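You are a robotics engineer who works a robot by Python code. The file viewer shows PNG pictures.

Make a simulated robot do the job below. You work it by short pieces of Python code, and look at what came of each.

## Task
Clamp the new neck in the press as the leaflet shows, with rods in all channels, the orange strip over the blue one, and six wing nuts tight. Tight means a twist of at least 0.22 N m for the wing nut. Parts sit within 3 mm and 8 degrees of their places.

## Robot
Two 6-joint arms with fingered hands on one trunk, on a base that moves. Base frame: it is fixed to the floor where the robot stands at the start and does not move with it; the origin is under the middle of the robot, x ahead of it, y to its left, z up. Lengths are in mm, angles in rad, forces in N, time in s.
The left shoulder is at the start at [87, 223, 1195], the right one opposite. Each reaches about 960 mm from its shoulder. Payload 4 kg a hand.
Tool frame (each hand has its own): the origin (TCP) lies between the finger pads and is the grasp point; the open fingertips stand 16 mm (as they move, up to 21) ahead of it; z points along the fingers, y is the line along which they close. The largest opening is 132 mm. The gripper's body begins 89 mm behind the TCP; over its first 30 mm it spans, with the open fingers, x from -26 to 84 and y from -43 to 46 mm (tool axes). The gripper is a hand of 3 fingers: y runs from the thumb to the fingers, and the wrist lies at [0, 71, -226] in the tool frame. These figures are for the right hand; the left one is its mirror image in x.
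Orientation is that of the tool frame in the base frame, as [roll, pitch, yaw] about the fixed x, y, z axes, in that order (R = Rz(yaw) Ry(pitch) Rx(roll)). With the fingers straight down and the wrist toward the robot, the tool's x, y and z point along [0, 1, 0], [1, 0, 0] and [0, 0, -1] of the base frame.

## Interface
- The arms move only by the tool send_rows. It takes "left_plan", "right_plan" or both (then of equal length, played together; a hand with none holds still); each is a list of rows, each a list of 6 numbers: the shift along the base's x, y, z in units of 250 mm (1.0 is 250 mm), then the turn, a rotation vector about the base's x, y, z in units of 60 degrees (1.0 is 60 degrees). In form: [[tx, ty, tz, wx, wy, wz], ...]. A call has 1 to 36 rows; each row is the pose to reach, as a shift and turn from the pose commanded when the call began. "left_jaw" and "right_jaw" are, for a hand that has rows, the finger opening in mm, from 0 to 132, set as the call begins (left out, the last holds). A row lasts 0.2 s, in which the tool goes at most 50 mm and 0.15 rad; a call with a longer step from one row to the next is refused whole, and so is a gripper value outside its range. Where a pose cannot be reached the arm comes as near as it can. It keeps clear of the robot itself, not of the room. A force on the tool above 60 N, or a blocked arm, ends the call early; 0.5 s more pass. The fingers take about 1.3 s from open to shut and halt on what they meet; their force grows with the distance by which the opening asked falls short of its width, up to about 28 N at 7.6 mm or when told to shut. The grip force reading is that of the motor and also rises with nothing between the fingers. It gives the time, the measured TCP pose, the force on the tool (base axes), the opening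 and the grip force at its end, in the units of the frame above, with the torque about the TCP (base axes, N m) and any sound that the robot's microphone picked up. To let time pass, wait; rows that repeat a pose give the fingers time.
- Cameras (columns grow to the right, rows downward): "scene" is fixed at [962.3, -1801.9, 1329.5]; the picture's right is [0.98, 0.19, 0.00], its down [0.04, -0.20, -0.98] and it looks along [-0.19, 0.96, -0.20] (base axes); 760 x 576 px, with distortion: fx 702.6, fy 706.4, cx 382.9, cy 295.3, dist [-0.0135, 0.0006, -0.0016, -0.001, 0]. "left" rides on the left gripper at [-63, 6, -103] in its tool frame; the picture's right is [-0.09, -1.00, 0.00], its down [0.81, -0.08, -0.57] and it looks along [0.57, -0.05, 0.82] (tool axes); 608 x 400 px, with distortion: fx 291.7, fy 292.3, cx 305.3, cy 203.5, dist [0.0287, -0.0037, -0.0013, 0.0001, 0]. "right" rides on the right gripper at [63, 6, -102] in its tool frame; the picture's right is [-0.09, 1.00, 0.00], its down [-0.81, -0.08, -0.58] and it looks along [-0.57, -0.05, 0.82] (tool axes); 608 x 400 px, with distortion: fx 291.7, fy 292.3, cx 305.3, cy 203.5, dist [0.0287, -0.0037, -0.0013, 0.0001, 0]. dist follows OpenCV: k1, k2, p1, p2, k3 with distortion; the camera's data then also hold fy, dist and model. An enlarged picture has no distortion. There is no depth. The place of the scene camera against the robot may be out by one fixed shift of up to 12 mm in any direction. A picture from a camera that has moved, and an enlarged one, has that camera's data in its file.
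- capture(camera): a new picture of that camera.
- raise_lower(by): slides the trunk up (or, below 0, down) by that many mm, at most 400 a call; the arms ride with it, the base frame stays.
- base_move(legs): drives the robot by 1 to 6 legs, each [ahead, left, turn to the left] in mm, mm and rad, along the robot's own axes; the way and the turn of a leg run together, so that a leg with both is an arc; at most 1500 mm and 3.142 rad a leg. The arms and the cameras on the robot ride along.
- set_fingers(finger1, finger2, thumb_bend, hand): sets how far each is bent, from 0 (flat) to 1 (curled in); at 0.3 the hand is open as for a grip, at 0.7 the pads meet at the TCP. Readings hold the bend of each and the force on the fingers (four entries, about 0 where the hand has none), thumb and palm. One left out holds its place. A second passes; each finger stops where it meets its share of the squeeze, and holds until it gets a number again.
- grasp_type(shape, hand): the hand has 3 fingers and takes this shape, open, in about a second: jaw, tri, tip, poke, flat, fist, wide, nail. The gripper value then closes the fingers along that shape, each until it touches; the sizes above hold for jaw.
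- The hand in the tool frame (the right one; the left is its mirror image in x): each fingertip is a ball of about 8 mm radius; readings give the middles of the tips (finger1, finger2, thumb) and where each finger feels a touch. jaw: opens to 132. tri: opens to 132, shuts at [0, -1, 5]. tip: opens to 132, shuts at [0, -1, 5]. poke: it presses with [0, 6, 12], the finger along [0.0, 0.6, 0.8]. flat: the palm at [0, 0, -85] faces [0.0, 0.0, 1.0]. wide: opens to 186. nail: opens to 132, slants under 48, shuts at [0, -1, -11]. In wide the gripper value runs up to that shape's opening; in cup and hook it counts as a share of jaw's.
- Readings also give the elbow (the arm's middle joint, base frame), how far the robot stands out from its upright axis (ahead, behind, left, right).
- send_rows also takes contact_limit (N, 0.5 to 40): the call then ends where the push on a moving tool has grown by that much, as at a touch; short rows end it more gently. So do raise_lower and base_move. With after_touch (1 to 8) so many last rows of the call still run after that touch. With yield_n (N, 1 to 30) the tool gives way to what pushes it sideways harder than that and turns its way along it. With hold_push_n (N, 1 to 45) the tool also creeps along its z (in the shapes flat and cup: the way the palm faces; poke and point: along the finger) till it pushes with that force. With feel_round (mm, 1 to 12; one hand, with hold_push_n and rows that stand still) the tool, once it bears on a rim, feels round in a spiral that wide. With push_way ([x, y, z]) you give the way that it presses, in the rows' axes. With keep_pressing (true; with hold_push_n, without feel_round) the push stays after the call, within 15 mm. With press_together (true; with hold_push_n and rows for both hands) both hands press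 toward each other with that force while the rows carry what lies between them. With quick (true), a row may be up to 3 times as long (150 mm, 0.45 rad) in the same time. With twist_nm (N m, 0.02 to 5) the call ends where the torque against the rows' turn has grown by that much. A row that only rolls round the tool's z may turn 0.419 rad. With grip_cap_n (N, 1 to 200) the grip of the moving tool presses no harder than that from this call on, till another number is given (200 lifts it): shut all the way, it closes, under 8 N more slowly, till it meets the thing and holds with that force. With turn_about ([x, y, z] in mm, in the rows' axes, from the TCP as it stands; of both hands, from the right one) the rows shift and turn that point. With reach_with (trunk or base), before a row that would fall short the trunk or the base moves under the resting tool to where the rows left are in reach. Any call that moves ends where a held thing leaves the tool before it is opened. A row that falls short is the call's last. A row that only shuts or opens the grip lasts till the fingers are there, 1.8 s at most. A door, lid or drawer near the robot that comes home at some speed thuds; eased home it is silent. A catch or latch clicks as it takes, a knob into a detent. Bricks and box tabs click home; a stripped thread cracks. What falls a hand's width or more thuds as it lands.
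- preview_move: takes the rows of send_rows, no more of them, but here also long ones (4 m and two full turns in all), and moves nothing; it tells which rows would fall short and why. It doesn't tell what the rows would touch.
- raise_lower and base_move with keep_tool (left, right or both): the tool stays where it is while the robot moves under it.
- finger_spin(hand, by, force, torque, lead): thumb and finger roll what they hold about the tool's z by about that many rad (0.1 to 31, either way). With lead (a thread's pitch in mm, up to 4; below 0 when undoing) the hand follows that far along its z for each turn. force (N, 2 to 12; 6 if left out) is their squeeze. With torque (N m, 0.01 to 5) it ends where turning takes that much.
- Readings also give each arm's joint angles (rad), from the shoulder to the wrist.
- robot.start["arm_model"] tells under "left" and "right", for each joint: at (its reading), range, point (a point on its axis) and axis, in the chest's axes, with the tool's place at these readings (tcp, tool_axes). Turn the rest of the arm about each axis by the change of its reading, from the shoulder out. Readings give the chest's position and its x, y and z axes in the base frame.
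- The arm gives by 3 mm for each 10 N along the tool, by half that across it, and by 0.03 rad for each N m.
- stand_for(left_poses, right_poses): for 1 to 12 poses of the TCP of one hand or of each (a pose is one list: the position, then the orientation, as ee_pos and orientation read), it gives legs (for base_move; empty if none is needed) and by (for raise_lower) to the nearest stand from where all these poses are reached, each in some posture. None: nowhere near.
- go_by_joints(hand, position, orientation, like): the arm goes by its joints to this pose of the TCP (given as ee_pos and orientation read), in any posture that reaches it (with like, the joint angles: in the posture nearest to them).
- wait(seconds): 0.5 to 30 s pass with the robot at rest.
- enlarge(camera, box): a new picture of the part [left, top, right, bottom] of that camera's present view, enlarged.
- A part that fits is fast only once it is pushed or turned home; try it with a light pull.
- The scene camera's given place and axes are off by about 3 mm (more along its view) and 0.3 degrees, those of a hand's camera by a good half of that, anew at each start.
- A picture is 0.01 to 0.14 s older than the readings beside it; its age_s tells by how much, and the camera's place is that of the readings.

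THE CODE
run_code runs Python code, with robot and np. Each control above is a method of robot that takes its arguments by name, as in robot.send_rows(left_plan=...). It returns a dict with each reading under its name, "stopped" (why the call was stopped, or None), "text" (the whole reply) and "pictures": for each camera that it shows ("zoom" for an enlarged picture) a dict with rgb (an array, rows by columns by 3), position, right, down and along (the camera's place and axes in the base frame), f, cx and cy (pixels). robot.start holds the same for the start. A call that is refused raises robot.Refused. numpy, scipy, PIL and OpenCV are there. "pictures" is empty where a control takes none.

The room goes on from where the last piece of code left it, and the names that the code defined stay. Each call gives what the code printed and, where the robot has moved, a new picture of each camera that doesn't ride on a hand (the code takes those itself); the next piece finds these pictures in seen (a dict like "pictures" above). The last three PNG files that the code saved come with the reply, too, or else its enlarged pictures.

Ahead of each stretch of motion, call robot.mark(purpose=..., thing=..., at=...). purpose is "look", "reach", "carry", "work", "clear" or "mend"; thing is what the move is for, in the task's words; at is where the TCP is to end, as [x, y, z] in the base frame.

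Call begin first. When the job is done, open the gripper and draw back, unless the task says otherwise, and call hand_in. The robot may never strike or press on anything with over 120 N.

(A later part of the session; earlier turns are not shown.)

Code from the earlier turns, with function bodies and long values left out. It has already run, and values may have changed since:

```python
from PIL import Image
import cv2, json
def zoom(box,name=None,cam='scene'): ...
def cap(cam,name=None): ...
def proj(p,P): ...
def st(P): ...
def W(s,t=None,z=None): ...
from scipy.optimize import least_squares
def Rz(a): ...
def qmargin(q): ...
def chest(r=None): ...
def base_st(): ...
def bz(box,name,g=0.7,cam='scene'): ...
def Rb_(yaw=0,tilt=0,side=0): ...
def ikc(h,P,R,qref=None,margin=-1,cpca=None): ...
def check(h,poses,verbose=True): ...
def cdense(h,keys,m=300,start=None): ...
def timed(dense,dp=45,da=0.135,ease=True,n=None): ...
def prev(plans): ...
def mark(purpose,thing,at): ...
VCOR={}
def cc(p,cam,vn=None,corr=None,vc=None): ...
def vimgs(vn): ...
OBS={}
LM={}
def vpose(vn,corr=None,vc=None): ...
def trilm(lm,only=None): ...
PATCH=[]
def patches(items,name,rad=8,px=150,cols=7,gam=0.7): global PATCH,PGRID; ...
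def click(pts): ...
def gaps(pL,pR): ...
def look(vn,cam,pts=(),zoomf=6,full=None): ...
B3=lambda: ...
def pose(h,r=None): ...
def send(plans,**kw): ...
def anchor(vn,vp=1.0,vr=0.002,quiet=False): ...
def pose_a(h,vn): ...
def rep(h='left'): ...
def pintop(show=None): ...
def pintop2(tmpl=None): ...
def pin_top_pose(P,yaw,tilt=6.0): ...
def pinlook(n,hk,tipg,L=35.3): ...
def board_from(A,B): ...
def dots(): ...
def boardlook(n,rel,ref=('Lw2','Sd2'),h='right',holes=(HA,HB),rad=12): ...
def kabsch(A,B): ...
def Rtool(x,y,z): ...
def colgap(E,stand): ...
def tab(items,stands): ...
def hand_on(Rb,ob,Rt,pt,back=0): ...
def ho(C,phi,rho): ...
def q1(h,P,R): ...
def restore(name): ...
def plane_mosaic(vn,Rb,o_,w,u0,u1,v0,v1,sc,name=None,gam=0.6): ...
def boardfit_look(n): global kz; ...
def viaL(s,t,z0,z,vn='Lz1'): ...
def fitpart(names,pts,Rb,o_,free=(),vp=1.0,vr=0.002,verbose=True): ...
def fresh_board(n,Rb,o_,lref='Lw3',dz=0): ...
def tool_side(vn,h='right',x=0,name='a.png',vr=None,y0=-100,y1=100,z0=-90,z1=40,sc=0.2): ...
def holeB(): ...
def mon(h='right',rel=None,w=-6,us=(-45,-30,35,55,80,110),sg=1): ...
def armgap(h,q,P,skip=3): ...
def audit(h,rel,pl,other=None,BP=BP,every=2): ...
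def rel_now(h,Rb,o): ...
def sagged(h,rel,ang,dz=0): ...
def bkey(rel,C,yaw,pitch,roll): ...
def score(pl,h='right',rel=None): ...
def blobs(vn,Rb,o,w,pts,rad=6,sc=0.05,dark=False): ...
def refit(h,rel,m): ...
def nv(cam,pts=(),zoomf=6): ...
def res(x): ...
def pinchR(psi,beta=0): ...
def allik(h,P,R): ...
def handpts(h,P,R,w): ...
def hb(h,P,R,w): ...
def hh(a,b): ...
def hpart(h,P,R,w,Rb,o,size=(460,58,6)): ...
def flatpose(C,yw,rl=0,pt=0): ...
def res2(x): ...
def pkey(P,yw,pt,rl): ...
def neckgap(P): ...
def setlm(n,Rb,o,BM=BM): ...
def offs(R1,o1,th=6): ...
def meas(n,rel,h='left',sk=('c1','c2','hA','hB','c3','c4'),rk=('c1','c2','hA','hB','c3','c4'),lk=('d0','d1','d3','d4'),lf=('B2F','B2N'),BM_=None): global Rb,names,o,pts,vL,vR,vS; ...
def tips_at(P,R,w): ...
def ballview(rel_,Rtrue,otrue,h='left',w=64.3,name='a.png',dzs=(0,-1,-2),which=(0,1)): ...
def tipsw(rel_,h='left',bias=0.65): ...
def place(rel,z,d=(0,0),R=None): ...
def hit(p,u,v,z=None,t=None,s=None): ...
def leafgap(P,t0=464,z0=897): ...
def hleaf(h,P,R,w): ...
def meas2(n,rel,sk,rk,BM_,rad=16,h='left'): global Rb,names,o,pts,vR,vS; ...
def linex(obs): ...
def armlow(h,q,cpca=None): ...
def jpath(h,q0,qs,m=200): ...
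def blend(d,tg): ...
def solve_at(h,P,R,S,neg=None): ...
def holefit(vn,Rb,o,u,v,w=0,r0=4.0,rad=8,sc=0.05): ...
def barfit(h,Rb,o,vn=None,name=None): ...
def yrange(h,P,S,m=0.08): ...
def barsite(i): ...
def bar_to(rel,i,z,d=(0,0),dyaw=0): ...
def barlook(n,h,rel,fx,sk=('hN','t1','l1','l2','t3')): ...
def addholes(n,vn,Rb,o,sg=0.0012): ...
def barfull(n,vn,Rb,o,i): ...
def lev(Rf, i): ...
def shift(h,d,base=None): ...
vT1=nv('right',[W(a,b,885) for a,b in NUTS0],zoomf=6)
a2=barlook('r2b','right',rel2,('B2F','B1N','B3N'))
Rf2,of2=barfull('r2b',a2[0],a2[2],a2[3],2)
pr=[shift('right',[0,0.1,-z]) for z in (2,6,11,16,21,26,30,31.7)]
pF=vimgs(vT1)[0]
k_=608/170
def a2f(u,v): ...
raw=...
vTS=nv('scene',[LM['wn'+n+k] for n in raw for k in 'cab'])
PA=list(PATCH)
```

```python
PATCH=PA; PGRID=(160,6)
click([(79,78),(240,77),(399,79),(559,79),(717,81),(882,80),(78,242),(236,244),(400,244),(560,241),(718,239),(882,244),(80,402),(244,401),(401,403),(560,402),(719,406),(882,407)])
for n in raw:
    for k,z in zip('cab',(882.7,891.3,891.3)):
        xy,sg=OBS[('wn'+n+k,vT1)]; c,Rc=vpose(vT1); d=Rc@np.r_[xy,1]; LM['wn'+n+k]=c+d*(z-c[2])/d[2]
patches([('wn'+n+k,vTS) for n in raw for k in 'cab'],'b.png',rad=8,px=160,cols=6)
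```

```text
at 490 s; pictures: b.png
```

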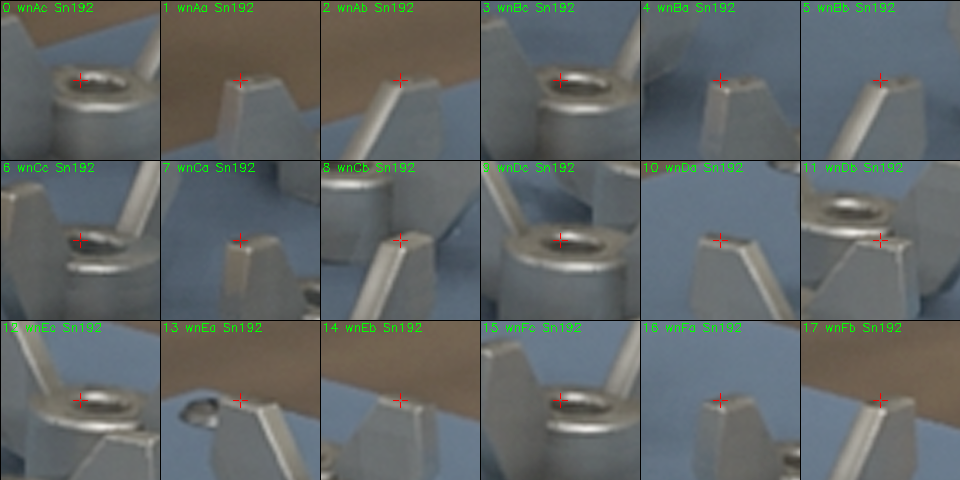

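```python
click([(100,83),(253,82),(412,83),(582,85),(735,85),(894,83),(98,243),(252,242),(409,239),(570,243),(729,241),(884,243),(104,402),(250,404),(402,403),(580,404),(726,402),(889,402)])
NUT={}
for n in raw:
    P=[st(trilm('wn'+n+k)) for k in 'cab']; d=P[2]-P[1]
    NUT[n]=(P[0],np.rad2deg(np.arctan2(d[1],d[0])))
    print(n,P[0].round(1),'mid',((P[1]+P[2])/2).round(1),'span',np.linalg.norm(d).round(1),'dir',NUT[n][1].round(1),'z',P[1][2].round(1),P[2][2].round(1))
# wing outline of nut A in its own plane
c,a=NUT['A']; Rn=np.stack([Rz(np.deg2rad(a))[:,0],[0,0,1.],-Rz(np.deg2rad(a))[:,1]],1)
im=plane_mosaic(vT1,Rn,np.array([c[0],c[1],872.8]),-1.2,-22,22,-3,25,0.05); im=np.ascontiguousarray(im)
for u in range(-20,21,5): cv2.line(im,(int((u+22)/.05),0),(int((u+22)/.05),im.shape[0]),(0,255,0),1)
for v in range(0,25,5): cv2.line(im,(0,int((25-v)/.05)),(im.shape[1],int((25-v)/.05)),(0,255,0),1)
Image.fromarray(im).save('a.png')
```

```text
A [799.6 134.  882.2] mid [799.5 134.2 891. ] span 27.3 dir -12.9 z 891.0 891.0
B [788.2  90.6 882.2] mid [788.2  91.  890.9] span 27.2 dir -9.9 z 890.9 891.0
C [791.2  56.5 882.4] mid [791.1  56.6 891.2] span 27.3 dir 1.6 z 891.1 891.3
D [843.3  95.4 882.4] mid [843.5  95.1 891.1] span 26.8 dir -78.4 z 891.1 891.1
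E [875.3 108.  882.2] mid [875.  108.2 891. ] span 26.6 dir -90.1 z 890.9 891.1
F [863.3  57.4 882.3] mid [863.4  57.6 891.1] span 27.6 dir -2.4 z 891.1 891.1
at 490 s; pictures: a.png
```

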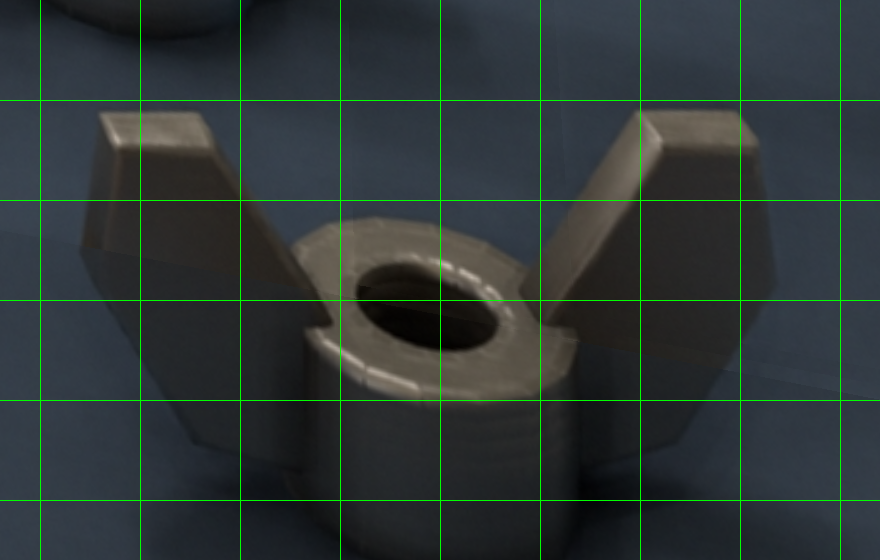

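```python
print(base_st()); hdr=''.join('|' if y%90==0 else ' ' for y in range(-180,180,10)); print(' '*26+hdr)
cz=chest()[0][2]
for S in ((599,-237),(480,-237),(420,-237),(380,-237),(420,-320),(340,-237)):
    print(S)
    for nm,P in [('B1N',(119,48,990)),('B1F',(119,152,990)),('B2N',(279,48,990)),('B2F',(279,152,990)),('B3N',(439,48,990)),('B3F',(439,152,990)),('A',(800,134,890)),('C',(791,56,890)),('E',(875,108,890)),('Chi',(791,56,915))]:
        print('   %-22s'%nm,yrange('right',P,(*S,cz)))
```

```text
(array([ 599.1, -237.1]), 2.477)
                          |        |        |        |        
(599, -237)
   B1N                    ------------------------------------
   B1F                    ------------------------------------
   B2N                    nnnnnnn-++++++++++++-----------nnnnn
   B2F                    nnnnnn-++++++++-------------------nn
   B3N                    nnnnnn--+++++++++---------------nnnn
   B3F                    nnnnn--++++++++++-------------nnnnnn
   A                      -+++++++++++++----------nnnnnnnnnnnn
   C                      n-++++++++++++-----------nnnnnnnnnnn
   E                      ++++++++++++-----------nnnnnnnnnnnn-
   Chi                    n-+++++++++++-------------nnnnnnnnnn
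(480, -237)
   B1N                    nnnnnnn-+++++++++-----------------nn
   B1F                    -nnnnn-+++++------------------------
   B2N                    nnnnnn--++++++++++--------------nnnn
   B2F                    nnnnn--+++++++++++------------nnnnnn
   B3N                    nnnnn--+++++++++----------------nnnn
   B3F                    nnnn-++++++++++---------------nnnnnn
   A                      +++++++++++-----------nnnnnnnnnnnn-+
   C                      -----++++++-----------nnnnnnnnnnn---
   E                      ++++++++++----------nnnnnnnnnnnnn-++
   Chi                    ------++++------------nnnnnnnnnnn---
(420, -237)
   B1N                    nnnnnn--++++++++++++++-------nnnnnnn
   B1F                    nnnnnn-+++++++++-----------------nnn
   B2N                    nnnnnn-++++++++++---------------nnnn
   B2F                    nnnnn-+++++++++++-------------nnnnnn
   B3N                    nnnn--+++++++++----------------nnnnn
   B3F                    nnn--+++++++++----------------nnnnnn
   A                      +++++++++++----------nnnnnnnnnnnn-++
   C                      -+++++++++----------nnnnnnnnnn------
   E                      +++++++++----------nnnnnnnnnnnnn-+++
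   Chi                    --+++++++------------nnnnnnnn-------
(380, -237)
   B1N                    nnnnnn--++++++++++++-----------nnnnn
   B1F                    nnnnn--++++++++++++----------nnnnnnn
   B2N                    nnnnn--++++++++++---------------nnnn
   B2F                    nnnn--++++++++++--------------nnnnnn
   B3N                    nnnn-+++++++++----------------nnnnnn
   B3F                    nn--+++++++++----------------nnnnnnn
   A                      ++++++++++----------nnnnnnnnnnnn--++
   C                      +++++++++-----------nnnnnnnnnnn---++
   E                      +++++++++---------nnnnnnnnnnnnn--+++
   Chi                    ++++++++-------------nnnnnnnnn-----+
(420, -320)
   B1N                    nnnnnn-++++++++++---------------nnnn
   B1F                    nnnnn--+++++------------------------
   B2N                    nnnnn--++++++++++--------------nnnnn
   B2F                    nnnn--++++++++++++----------nnnnnnnn
   B3N                    nnn--+++++++++----------------nnnnnn
   B3F                    nn--++++++++++--------------nnnnnnnn
   A                      ++++++++++++--------nnnnnnnnnnnnn--+
   C                      +++++++++++----------nnnnnnnnnnnn-++
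   E                      ++++++++++++-------nnnnnnnnnnnnn--++
   Chi                    ++++++++++------------nnnnnnnnnnn--+
(340, -237)
   B1N                    nnnnnn--++++++++++--------------nnnn
   B1F                    nnnnn--++++++++++++----------nnnnnnn
   B2N                    nnnnn--+++++++++----------------nnnn
   B2F                    nnnn--+++++++++---------------nnnnnn
   B3N                    nnn-+++++++++-----------------nnnnnn
   B3F                    nn-++++++++++----------------nnnnnnn
   A                      ++++++++++---------nnnnnnnnnnnnn-+++
   C                      +++++++++----------nnnnnnnnnnnn-++++
   E                      ++++++++++-------nnnnnnnnnnnnnn-++++
   Chi                    ++++++++------------nnnnnnnnnnn-++++
at 490 s; pictures: none, as the robot has not moved
```

```python
ZT=873.2
def nutgrasp(c,dr,z,fs=-1,flip=0):
    yaw=dr-90-14*fs+flip; R=Rb_(yaw); x=(B3().T@R)[:,0]
    return W(np.array([c[0],c[1],z])-6.1*fs*x),R
mark('clear','red bars',W(280,100,1000))
send({'right':[pose('right')]},right_jaw=36)
pR0=st(pose('right')[0]); hv=nutgrasp(NUT['A'][0],NUT['A'][1],912)
kR=[(W(pR0+[0,0,32]),pose('right')[1]),(W(350,102,1008),Rb_(-89,1)),(W(520,112,1005),Rb_(-89,0)),(W(740,135,965),hv[1]),hv]
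pr=timed(cdense('right',kR)); check('right',pr); g=gaps([],pr); print([float(hb('right',*x,44)) for x in pr]); print([st(x[0]).round().tolist() for x in pr])
if g>12 and prev({'right':pr}):
    mark('reach','wing nuts',hv[0]); send({'right':pr},right_jaw=44)
    vA=nv('right',[LM['wnA'+k] for k in 'cab'],zoomf=5)
    patches([('wnA'+k,vA) for k in 'cab'],'a.png',rad=7,px=300,cols=3); Image.fromarray(vimgs(vA)[0]['rgb']).save('b.png')
    bz([150,330,450,480],'c.png')
```

```text
t 490.9 stopped: None base [ 599.1 -237.1] 0.4 chest z 1579.1
  right [280.29, 100.54, 962.03] yaw/tilt/side [-88.95, 2.2, -0.44] F [0.1, -1.1, -0.2] T [-0.0, -0.03, -0.01] w 34.0 gf 0.0 q [-1.08, 0.47, 0.0, 1.01, 0.38, -0.91, 2.48]
  >> ["right joints allow a turn about the tool's z of: [0.349, -1.047]", 'stops so far: 1']
   miss right [-0.25, 0.46, -0.01] mrad [0.1, 0.1, -0.1]
  right: 15 rows, min margin 0.37 at 12, max dq 0.20, elbow z>= 1203, end q [0.18, -0.19, 0.0, 1.68, 0.69, -1.63, 1.36]
  arm gap 35 at 0
[38.8, 45.7, 59.2, 35.4, 42.2, 41.4, 59.7, 86.7, 121.0, 157.6, 193.9, 230.7, 263.2, 283.0, 291.4]
[[280.0, 101.0, 988.0], [314.0, 101.0, 1005.0], [356.0, 102.0, 1008.0], [399.0, 104.0, 1008.0], [442.0, 106.0, 1007.0], [484.0, 109.0, 1006.0], [527.0, 113.0, 1005.0], [569.0, 116.0, 1002.0], [612.0, 121.0, 997.0], [653.0, 126.0, 989.0], [695.0, 130.0, 979.0], [735.0, 135.0, 967.0], [771.0, 138.0, 944.0], [791.0, 139.0, 922.0], [799.0, 140.0, 912.0]]
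every row is in reach
t 495.1 stopped: None base [ 599.1 -237.1] 0.4 chest z 1579.4
  right [797.49, 141.06, 911.28] yaw/tilt/side [-89.04, 0.03, -0.07] F [-0.4, -0.0, 0.3] T [-0.0, 0.04, 0.01] w 42.2 gf 0.0 q [0.17, -0.2, 0.0, 1.68, 0.69, -1.62, 1.37]
  >> ["right joints allow a turn about the tool's z of: [1.396, -0.698]", 'stops so far: 1']
   miss right [-1.97, 0.93, -0.72] mrad [1.2, -0.6, -2.7]
at 495 s; pictures: scene, a.png, b.png, c.png
```

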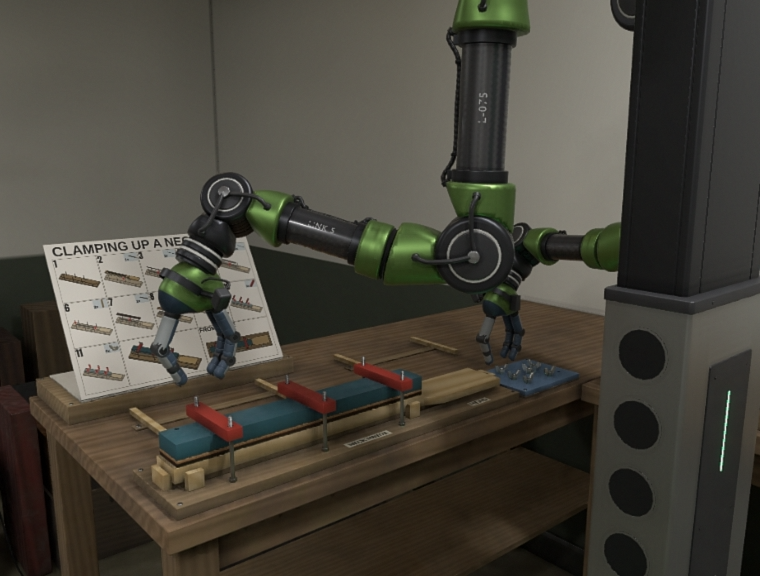

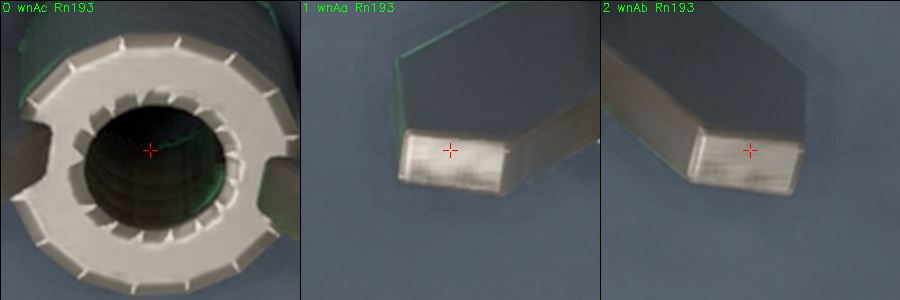

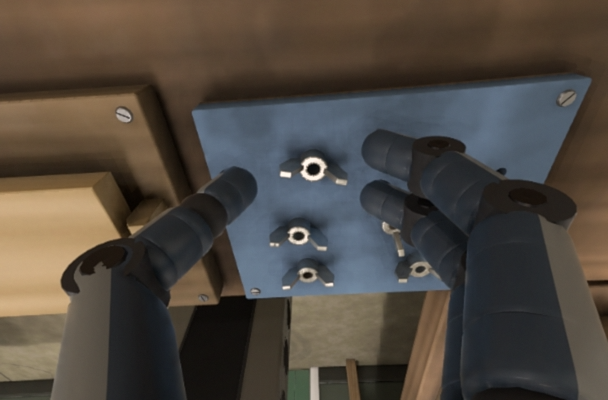

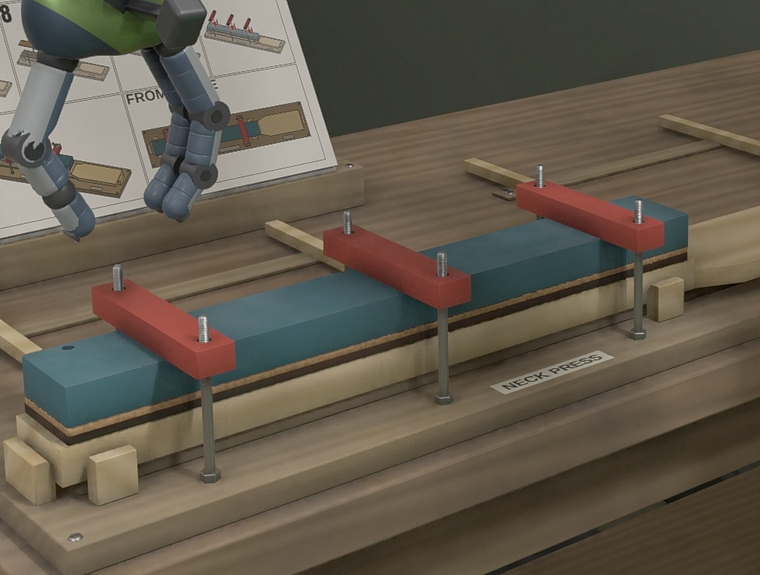

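```python
click([(154,166),(455,161),(746,161)])
for n in raw:
    for k in 'cab': LM['wn'+n+k]=trilm('wn'+n+k)
print({k:st(LM[k]).round(1).tolist() for k in ('sTN','sTF','trN','trF')})
its=[(k,vA) for k in ('sTN','sTF','trN','trF')]+[('wn'+n+k,vA) for n in 'BCF' for k in 'cab']
look(vA,'right',[LM[i[0]] for i in its],5)
patches(its,'a.png',rad=7,px=200,cols=6)
bz([75,345,135,392],'b.png'); bz([120,330,190,380],'c.png')
```

```text
{'sTN': [715.2, 33.9, 878.4], 'sTF': [715.3, 166.1, 878.6], 'trN': [752.2, 33.0, 874.3], 'trF': [916.7, 157.3, 874.3]}
at 495 s; pictures: a.png, b.png, c.png
```

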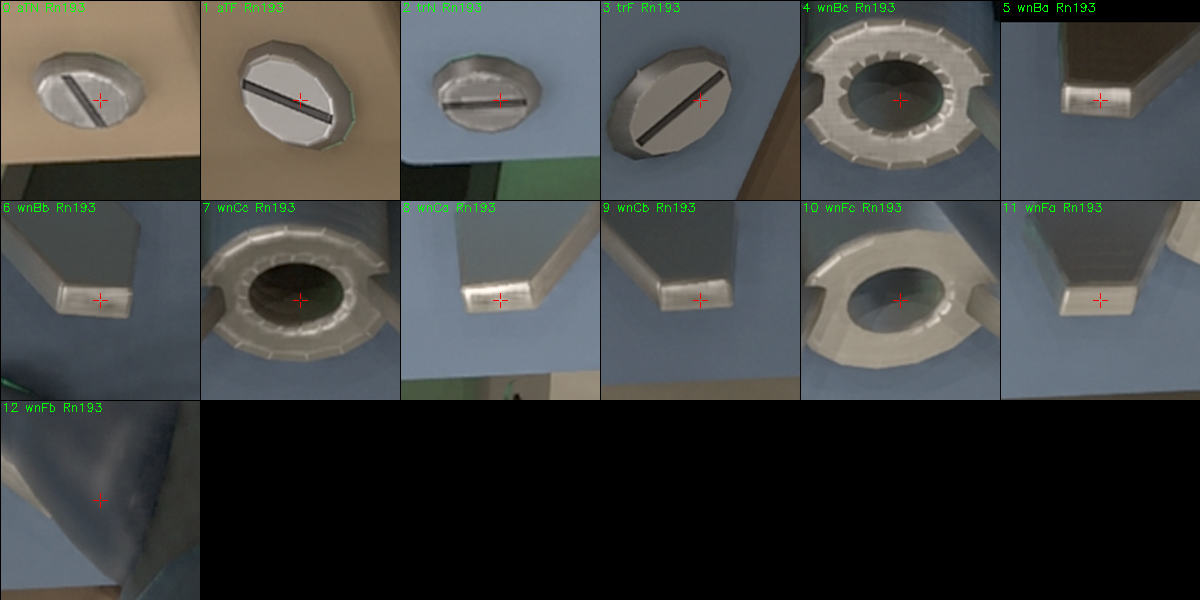

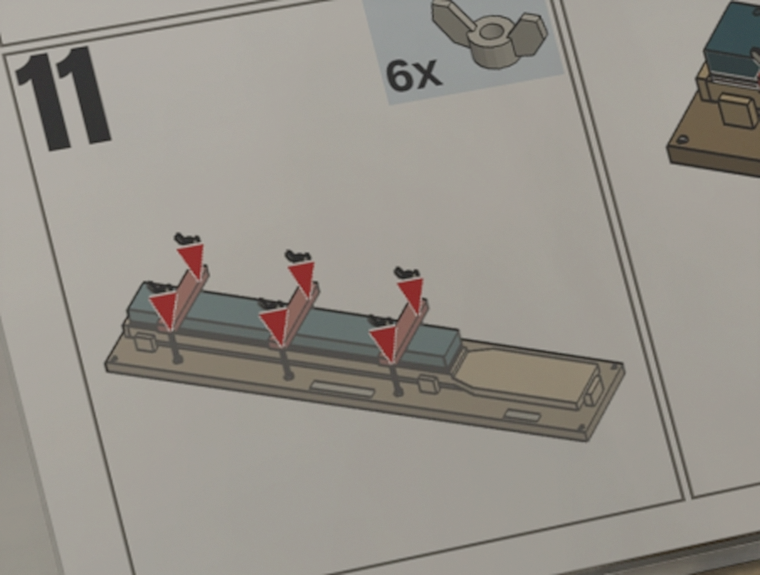

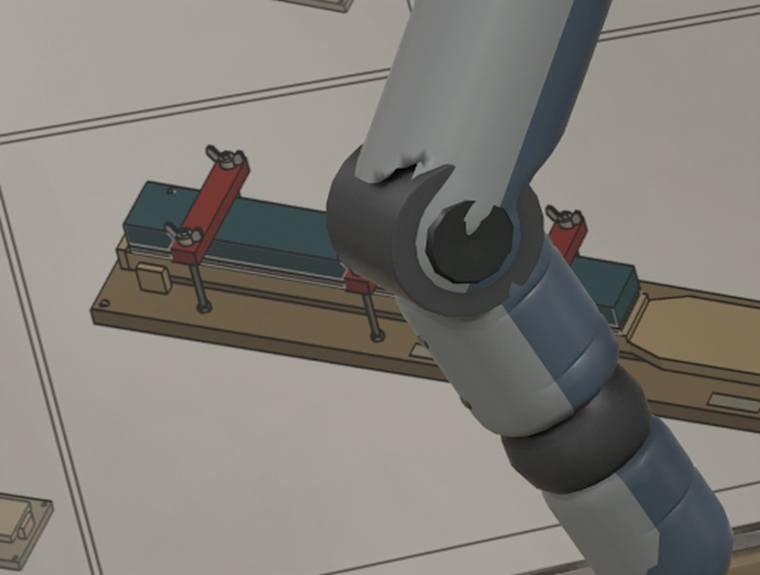

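```python
click([(85,101),(287,102),(485,104),(680,108),(896,94),(1097,101),(95,301),(296,294),(497,297),(696,294),(896,300),(1098,300)])
def anchor_fix(vn,names,vp=1.0,vr=0.002):
    o_=[(LM[l],*OBS[(l,vn)]) for l in names if (l,vn) in OBS]
    def rs(x):
        o,R=vpose(vn,None,x*[1,1,1,.002,.002,.002]); r=[]
        for X,xy,sg in o_:
            Y=R.T@(X-o); r+=list((Y[:2]/Y[2]-xy)/np.hypot(sg,0.12/Y[2]))
        return np.r_[r,x[:3]/vp,x[3:]*.002/vr]
    so=least_squares(rs,np.zeros(6),loss='soft_l1',f_scale=3); VCOR[vn]=so.x*[1,1,1,.002,.002,.002]
    print(vn,len(o_),'pts',(B3().T@VCOR[vn][:3]).round(2).tolist(),(VCOR[vn][3:]*1e3).round(1).tolist(),'res',so.fun[:-6].round(1).tolist())
anchor_fix(vA,('sTN','sTF','trN','trF'))
for n in 'ABC':
    P=[st(trilm('wn'+n+k,only=(vA,vTS))) for k in 'cab']; d=P[2]-P[1]
    print(n,P[0].round(2).tolist(),'mid',((P[1]+P[2])/2).round(2).tolist(),'span',np.linalg.norm(d).round(1),'dir',np.rad2deg(np.arctan2(d[1],d[0])).round(1))
print(st(pose('right')[0]).round(2), st(pose_a('right',vA)[0]).round(2))
```

```text
Rn193 4 pts [0.38, -0.78, -0.29] [0.4, 1.2, -0.9] res [-0.3, 0.4, 0.4, 0.6, -0.4, -0.7, 0.3, -0.4]
A [800.4, 134.57, 882.27] mid [800.29, 134.6, 890.95] span 27.0 dir -13.2
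B [789.19, 91.18, 882.15] mid [788.96, 91.25, 890.99] span 27.2 dir -9.9
C [792.18, 57.11, 882.29] mid [792.03, 57.17, 891.09] span 27.3 dir 1.8
[797.5 141.1 911.3] [798.5 141.3 911.4]
at 495 s; pictures: none, as the robot has not moved
```

```python
def asread(h,tp,targets):
    "targets given for the true tool pose tp -> the same shifts from the pose as read"
    p,R=pose(h); return [(p+(P-tp[0]),Q@tp[1].T@R) for P,Q in targets]
NUT['A']=(np.array([800.35,134.58,882.2]),-13.1); NUT['B']=(np.array([789.1,91.2,882.2]),-9.9); NUT['C']=(np.array([792.1,57.1,882.2]),1.8)
tg=nutgrasp(*NUT['A'],889.7); tp=pose_a('right',vA)
pr=asread('right',tp,timed(cdense('right',[(W(st(tg[0])+[0,0,12]),tg[1]),tg],start=tp),n=5))
mark('reach','wing nuts',tg[0]); send({'right':pr},contact_limit=2); rep('right')
vA2=nv('right',[LM['wnA'+k] for k in 'cab']+[LM[k] for k in ('sTF','trF','trN')],zoomf=5)
for n in 'ABC':
    for k in 'cab': LM['wn'+n+k]=trilm('wn'+n+k,only=(vA,vTS))
patches([('wnA'+k,vA2) for k in 'cab']+[(k,vA2) for k in ('sTF','trF','trN')],'a.png',rad=7,px=200,cols=6); bz([220,130,440,275],'b.png',cam='right'); bz([470,340,540,393],'c.png')
```

```text
t 496.6 stopped: None base [ 599.1 -237.1] 0.4 chest z 1579.4
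  right [800.12, 139.82, 889.87] yaw/tilt/side [-88.95, -0.11, -0.01] F [0.6, -0.1, 0.2] T [-0.02, -0.01, -0.03] w 42.2 gf 0.0 q [0.18, -0.19, 0.0, 1.61, 0.68, -1.58, 1.32]
  >> ["right joints allow a turn about the tool's z of: [1.396, -0.873]", 'stops so far: 1']
   miss right [0.88, -0.57, 0.28] mrad [0.4, 1.5, 4.1]
496.6 [0.57, 0.57, 0.57] [[11.3, 30.4, 6.6], [-13.0, 29.5, 6.1], [-0.4, -30.8, 4.7]] None [0.1, 0.1, 0.1, 0.1, 0.0, 0.0] [0.5, 0.4, 0.2]
at 497 s; pictures: scene, a.png, b.png, c.png
```

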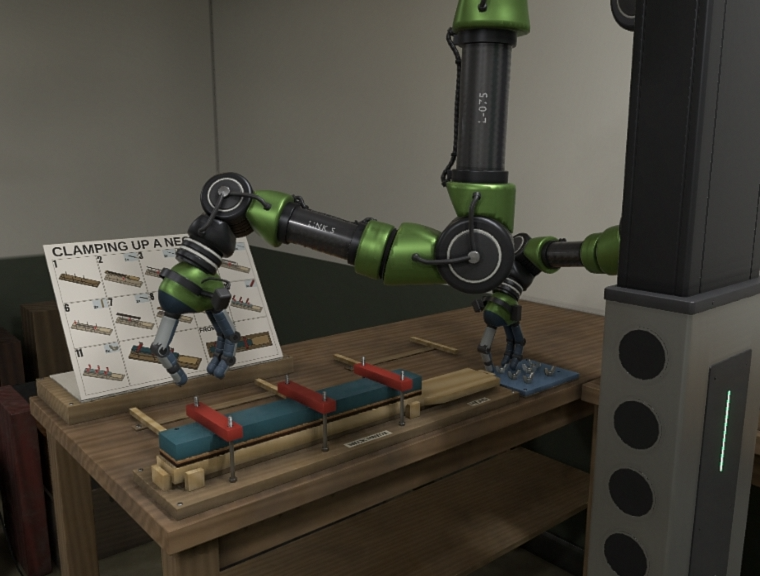

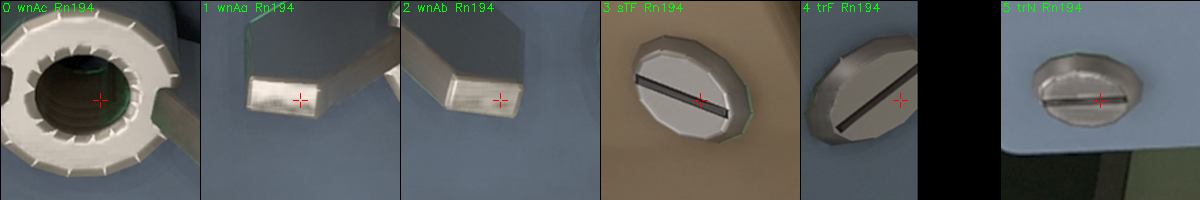

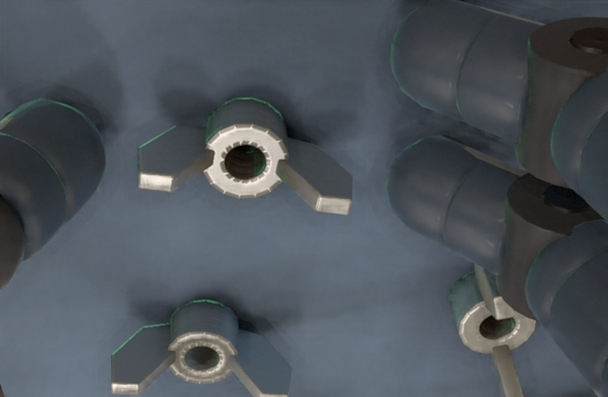

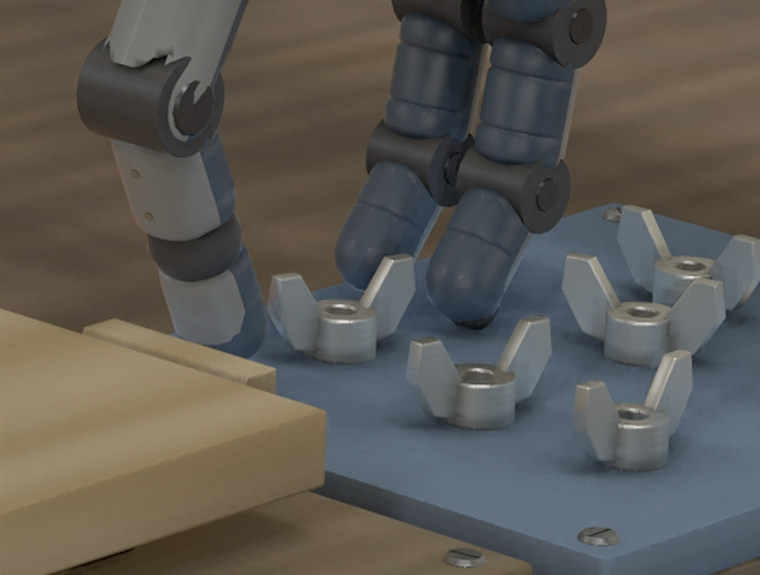

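```python
click([(83,94),(283,96),(484,96),(681,96),(884,96),(1085,102)])
anchor_fix(vA2,('wnAc','wnAa','wnAb','sTF','trN'))
tp=pose_a('right',vA2); print(st(tp[0]).round(2),st(tg[0]).round(2))
for k in 'cab': print(k,(tp[1].T@(LM['wnA'+k]-tp[0])).round(2))
```

```text
Rn194 5 pts [1.09, -0.63, 0.33] [1.4, -0.3, 1.1] res [0.4, 0.9, 0.1, -0.1, 0.2, -0.2, -0.2, 0.1, -0.4, -0.7]
[801.2 139.3 889.8] [800.2 140.7 889.7]
c [-4.8 -0.9  7.5]
a [ -1.4 -14.1  -1.2]
b [-8.  12.1 -1.2]
at 497 s; pictures: none, as the robot has not moved
```

```python
z=zoom([220,130,440,275],cam='right'); zc=cc(z,'right',vA2); im=np.ascontiguousarray((255*(z['rgb']/255.)**0.6).astype(np.uint8)); im=cv2.resize(im,None,fx=2,fy=2,interpolation=cv2.INTER_CUBIC)
def ballring(zc,C,r,k=2):
    d=C-zc['position']; L=np.linalg.norm(d); d/=L; a=np.cross(d,[0,0,1.]); a/=np.linalg.norm(a); b=np.cross(d,a)
    return np.array([np.array(proj(zc,C-d*r*r/L+r*np.sqrt(1-r*r/L/L)*(a*np.cos(x)+b*np.sin(x))))*k+(k-1)/2 for x in np.linspace(0,2*np.pi,50)])
for T,r in zip([[12,29.6,6.3],[-12,29.6,6.3],[0,-30.6,4.8]],(8,8,9)):
    for u,v in ballring(zc,tp[0]+tp[1]@np.array(T),r): cv2.circle(im,(int(round(u)),int(round(v))),1,(255,0,0),-1)
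Image.fromarray(im).save('a.png')
```

```text
at 497 s; pictures: a.png
```

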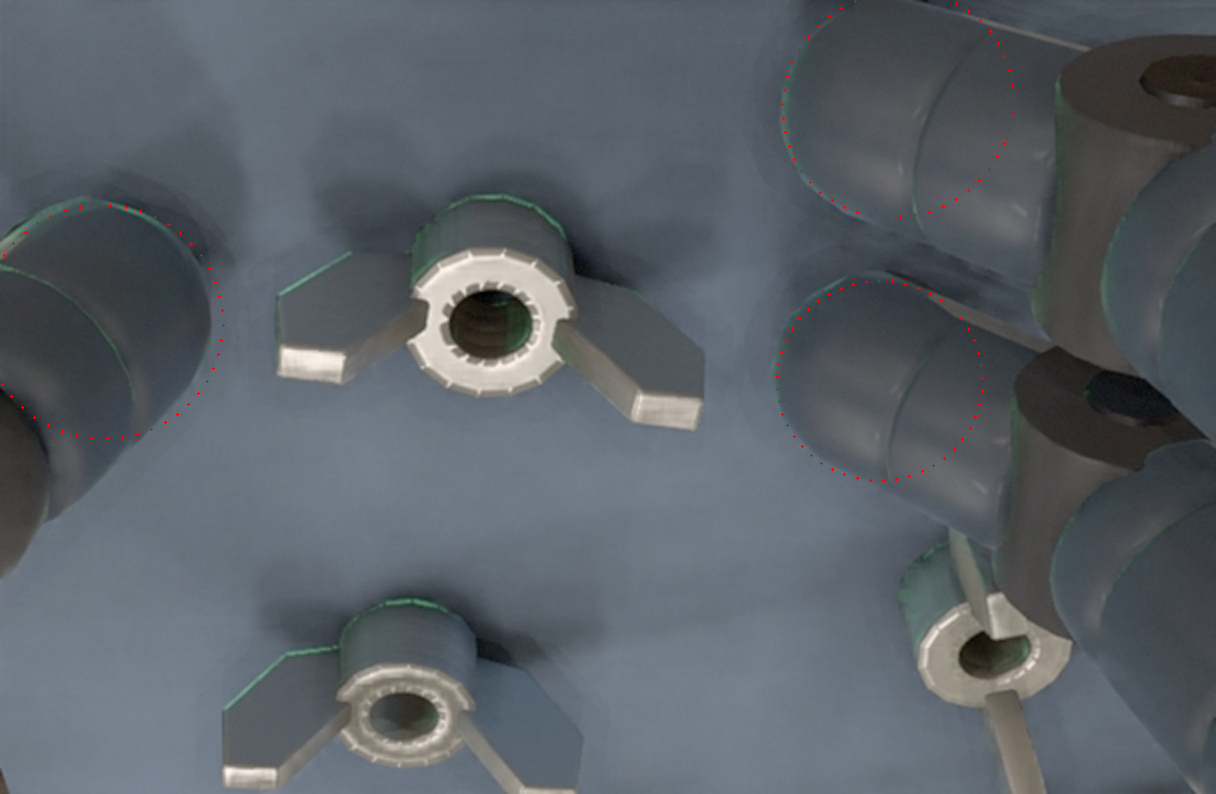

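```python
send({'right':[shift('right',[-0.6,1.2,0.2])]*2},right_jaw=27,grip_cap_n=4); rep('right')
bz([220,130,440,275],'b.png',cam='right'); bz([470,340,540,393],'c.png')
```

```text
t 497.5 stopped: None base [ 599.1 -237.1] 0.4 chest z 1579.4
  right [799.78, 140.87, 889.65] yaw/tilt/side [-88.96, 0.02, -0.11] F [-0.2, 0.5, -0.9] T [-0.0, 0.04, -0.01] w 28.6 gf 4.2 q [0.18, -0.18, 0.0, 1.61, 0.68, -1.58, 1.33]
  >> ["right joints allow a turn about the tool's z of: [1.396, -0.873]", 'stops so far: 1']
   miss right [0.26, -0.16, -0.42] mrad [1.9, -2.2, -0.3]
497.5 [0.63, 0.61, 0.61] [[11.5, 20.6, 5.1], [-12.4, 23.1, 5.9], [0.7, -23.6, 4.0]] [None, [-9.8, 16.8, 4.4], [-2.8, -16.1, 4.3]] [0.1, 2.6, 0.0, 0.0, 2.5, 0.0] [-0.5, 0.2, -0.9]
at 498 s; pictures: scene, b.png, c.png
```

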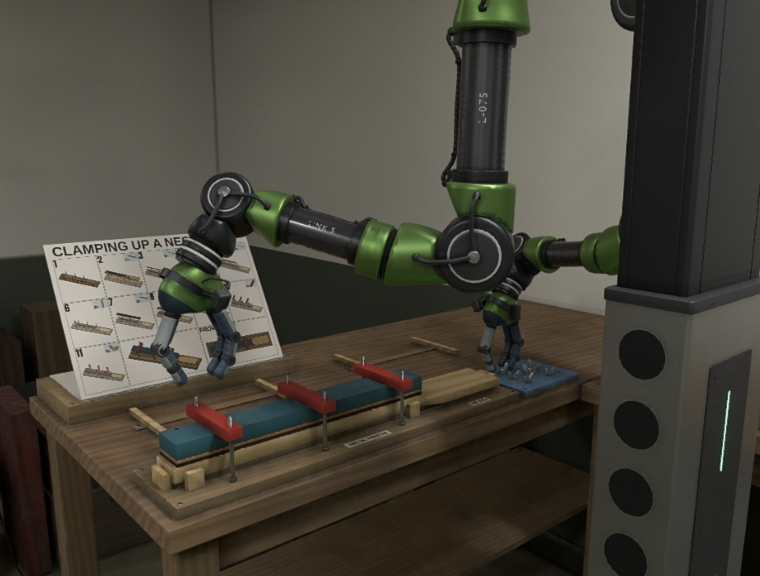

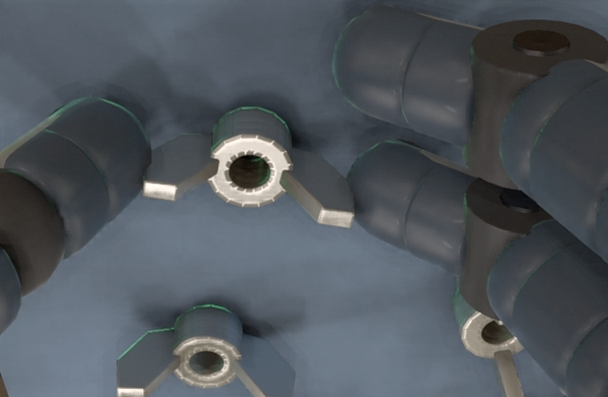

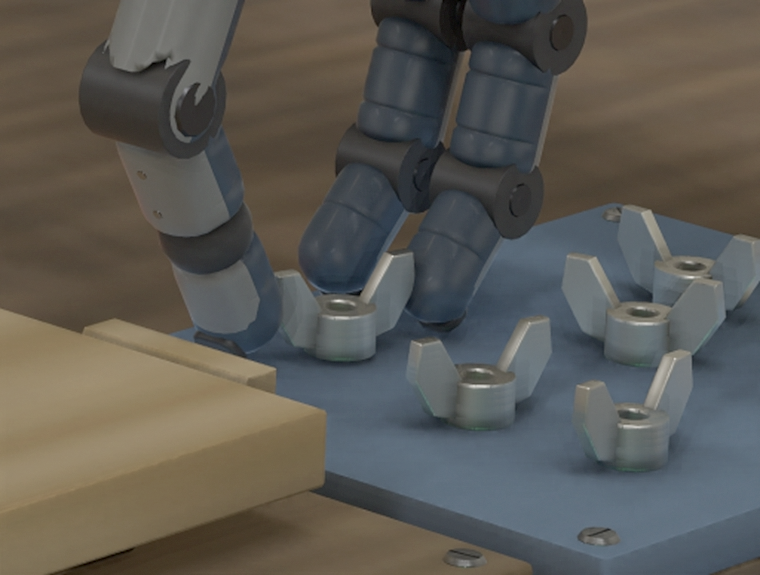

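```python
NM={'c':(0,0,9.0),'a':(-13.55,0,17.8),'b':(13.55,0,17.8)}
def nutframe(c,dr): return Rz(np.deg2rad(dr)),np.array([c[0],c[1],ZT])
relN=(pose('right'),*nutframe(*NUT['A']))
mark('carry','wing nuts',W(439,152,1000))
send({'right':[shift('right',[0,0,3]),shift('right',[0,0,6])]}); rep('right')
bz([220,130,440,275],'b.png',cam='right'); bz([470,340,540,393],'c.png')
```

```text
t 498.6 stopped: None base [ 599.1 -237.1] 0.4 chest z 1579.4
  right [801.18, 142.1, 896.43] yaw/tilt/side [-89.02, 0.01, -0.22] F [0.0, 0.4, 0.0] T [-0.04, -0.02, -0.02] w 27.8 gf 3.2 q [0.18, -0.18, 0.0, 1.63, 0.68, -1.59, 1.34]
  >> ["right joints allow a turn about the tool's z of: [1.396, -0.873]", 'stops so far: 1']
   miss right [1.4, 1.23, 0.79] mrad [1.8, 0.1, -1.0]
498.6 [0.63, 0.61, 0.61] [[11.9, 20.1, 4.2], [-12.4, 23.1, 5.9], [0.7, -23.6, 4.0]] [None, [-9.2, 17.1, 4.2], [-2.2, -15.9, 4.5]] [0.1, 2.7, 0.0, 0.0, 2.8, 0.1] [-0.3, 0.3, 0.0]
at 499 s; pictures: scene, b.png, c.png
```

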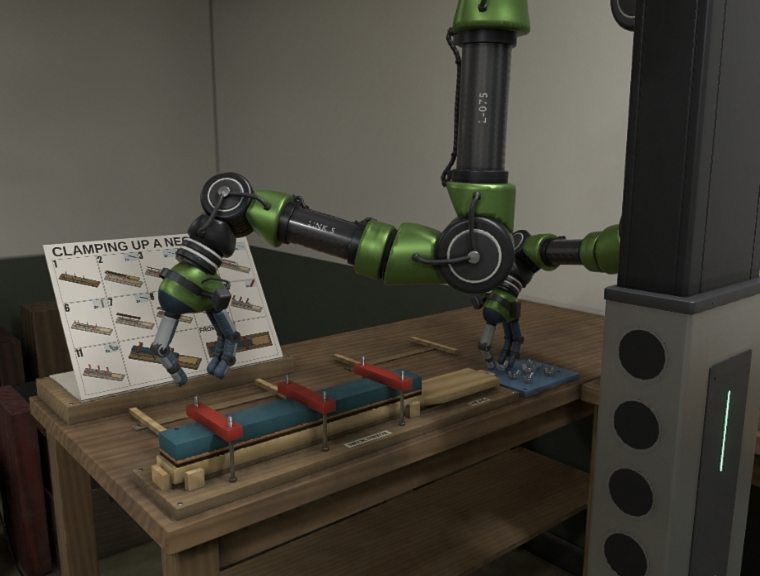

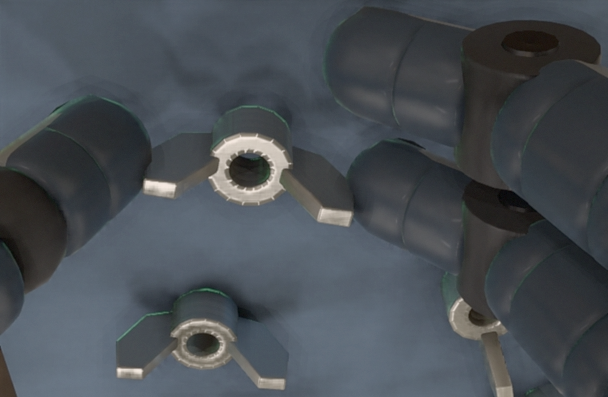

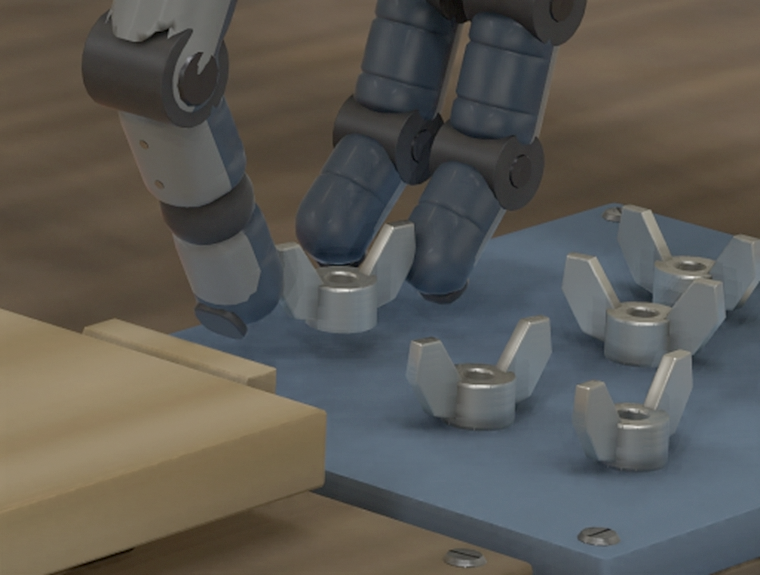

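```python
NT=np.array([-6.1,-0.2,16.5])  # nut base centre in the tool frame
def nut_at(b,yaw,zb,NT_=None,d=(0,0)):
    R=Rb_(yaw); c=st(LM[b]); return W(c[0]+d[0],c[1]+d[1],zb)-R@(NT if NT_ is None else NT_),R
def yawspan(b,zb=974,m=0.1,q0=None):
    q0=ikc('right',*nut_at(b,-70,zb),np.array([-0.8,0.1,0,1.6,0.45,-1.2,2.2]) if q0 is None else q0); out=[]
    for sg in (1,-1):
        q=q0; y=-70
        while abs(y+70)<200:
            q2=ikc('right',*nut_at(b,y+2*sg,zb),q)
            if q2 is None or qmargin(q2)<m or np.abs(q2-q).max()>0.2: break
            q=q2; y+=2*sg
        out.append(y)
    return out
cp,ca=chest()
for b in ('B3F','B3N','B2F','B2N'): print(b,yawspan(b),yawspan(b,988))
```

```text
B3F [-18, -118] [-22, -118]
B3N [-14, -108] [-18, -108]
B2F [-38, -110] [-30, -110]
B2N [12, -100] [20, -100]
at 499 s; pictures: none, as the robot has not moved
```

```python
def nutlook(n,b,fx=(),NT_=None):
    p,R=pose('right'); Rn=B3().T@R@RNT; o=st(p+R@(NT if NT_ is None else NT_)); setlm(n,Rn,o,NM)
    vn=nv('right',[LM[n+k] for k in 'cab']+[LM[k] for k in (b,)+tuple(fx)],zoomf=5)
    return vn,Rn,o,[(n+k,vn) for k in 'cab']+[(k,vn) for k in (b,)+tuple(fx)]
RNT=(B3().T@tg[1]).T@Rz(np.deg2rad(NUT['A'][1]))
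hv=nut_at('B3F',-24,987.2); p0=st(pose('right')[0]); R0=pose('right')[1]; e=st(hv[0])
kR=[(W(p0+[0,0,16]),R0),(W(750,148,965),Rb_(-80)),(W(560,155,1016),Rb_(-42)),(W(e+[25,0,10]),Rb_(-26)),hv]
pr=timed(cdense('right',kR),dp=38); check('right',pr); g=gaps([],pr); print([float(hb('right',*x,29)) for x in pr])
if g>12 and prev({'right':pr}):
    mark('carry','wing nuts',hv[0]); send({'right':pr}); rep('right')
    n1=nutlook('n1a','B3F',('B3N','sTF','sTN','trN','B2N','B2F')); patches(n1[3],'a.png',rad=7,px=240,cols=5)
    Image.fromarray(vimgs(n1[0])[0]['rgb']).save('b.png'); bz([335,320,415,380],'c.png')
```

```text
right: 13 rows, min margin 0.07 at 9, max dq 0.11, elbow z>= 1203, end q [-0.75, 0.38, 0.0, 1.26, 0.67, -1.87, 1.3]
  arm gap 167 at 12
[296.3, 275.5, 248.0, 220.1, 193.5, 166.3, 138.2, 111.0, 83.8, 54.6, 32.2, 22.2, 20.7]
every row is in reach
t 501.7 stopped: None base [ 599.  -237.2] 0.4 chest z 1579.0
  right [433.2, 151.53, 1004.96] yaw/tilt/side [-24.38, -0.17, 0.43] F [0.3, 0.2, -0.2] T [0.03, -0.03, -0.02] w 25.1 gf 0.7 q [-0.76, 0.37, 0.0, 1.27, 0.68, -1.87, 1.32]
  >> ["right joints allow a turn about the tool's z of: [1.571, -0.175]", 'stops so far: 1']
   miss right [-0.47, -2.87, 1.26] mrad [-5.7, -5.6, -6.5]
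501.7 [0.62, 0.62, 0.62] [[12.2, 20.8, 6.5], [-12.2, 21.3, 6.1], [0.7, -23.6, 4.0]] [None, [-9.9, 15.5, 3.0], [-2.3, -14.7, 4.4]] [0.1, 0.9, 0.1, 0.0, 1.1, 0.1] [0.0, 0.4, -0.2]
at 502 s; pictures: scene, a.png, b.png, c.png
```

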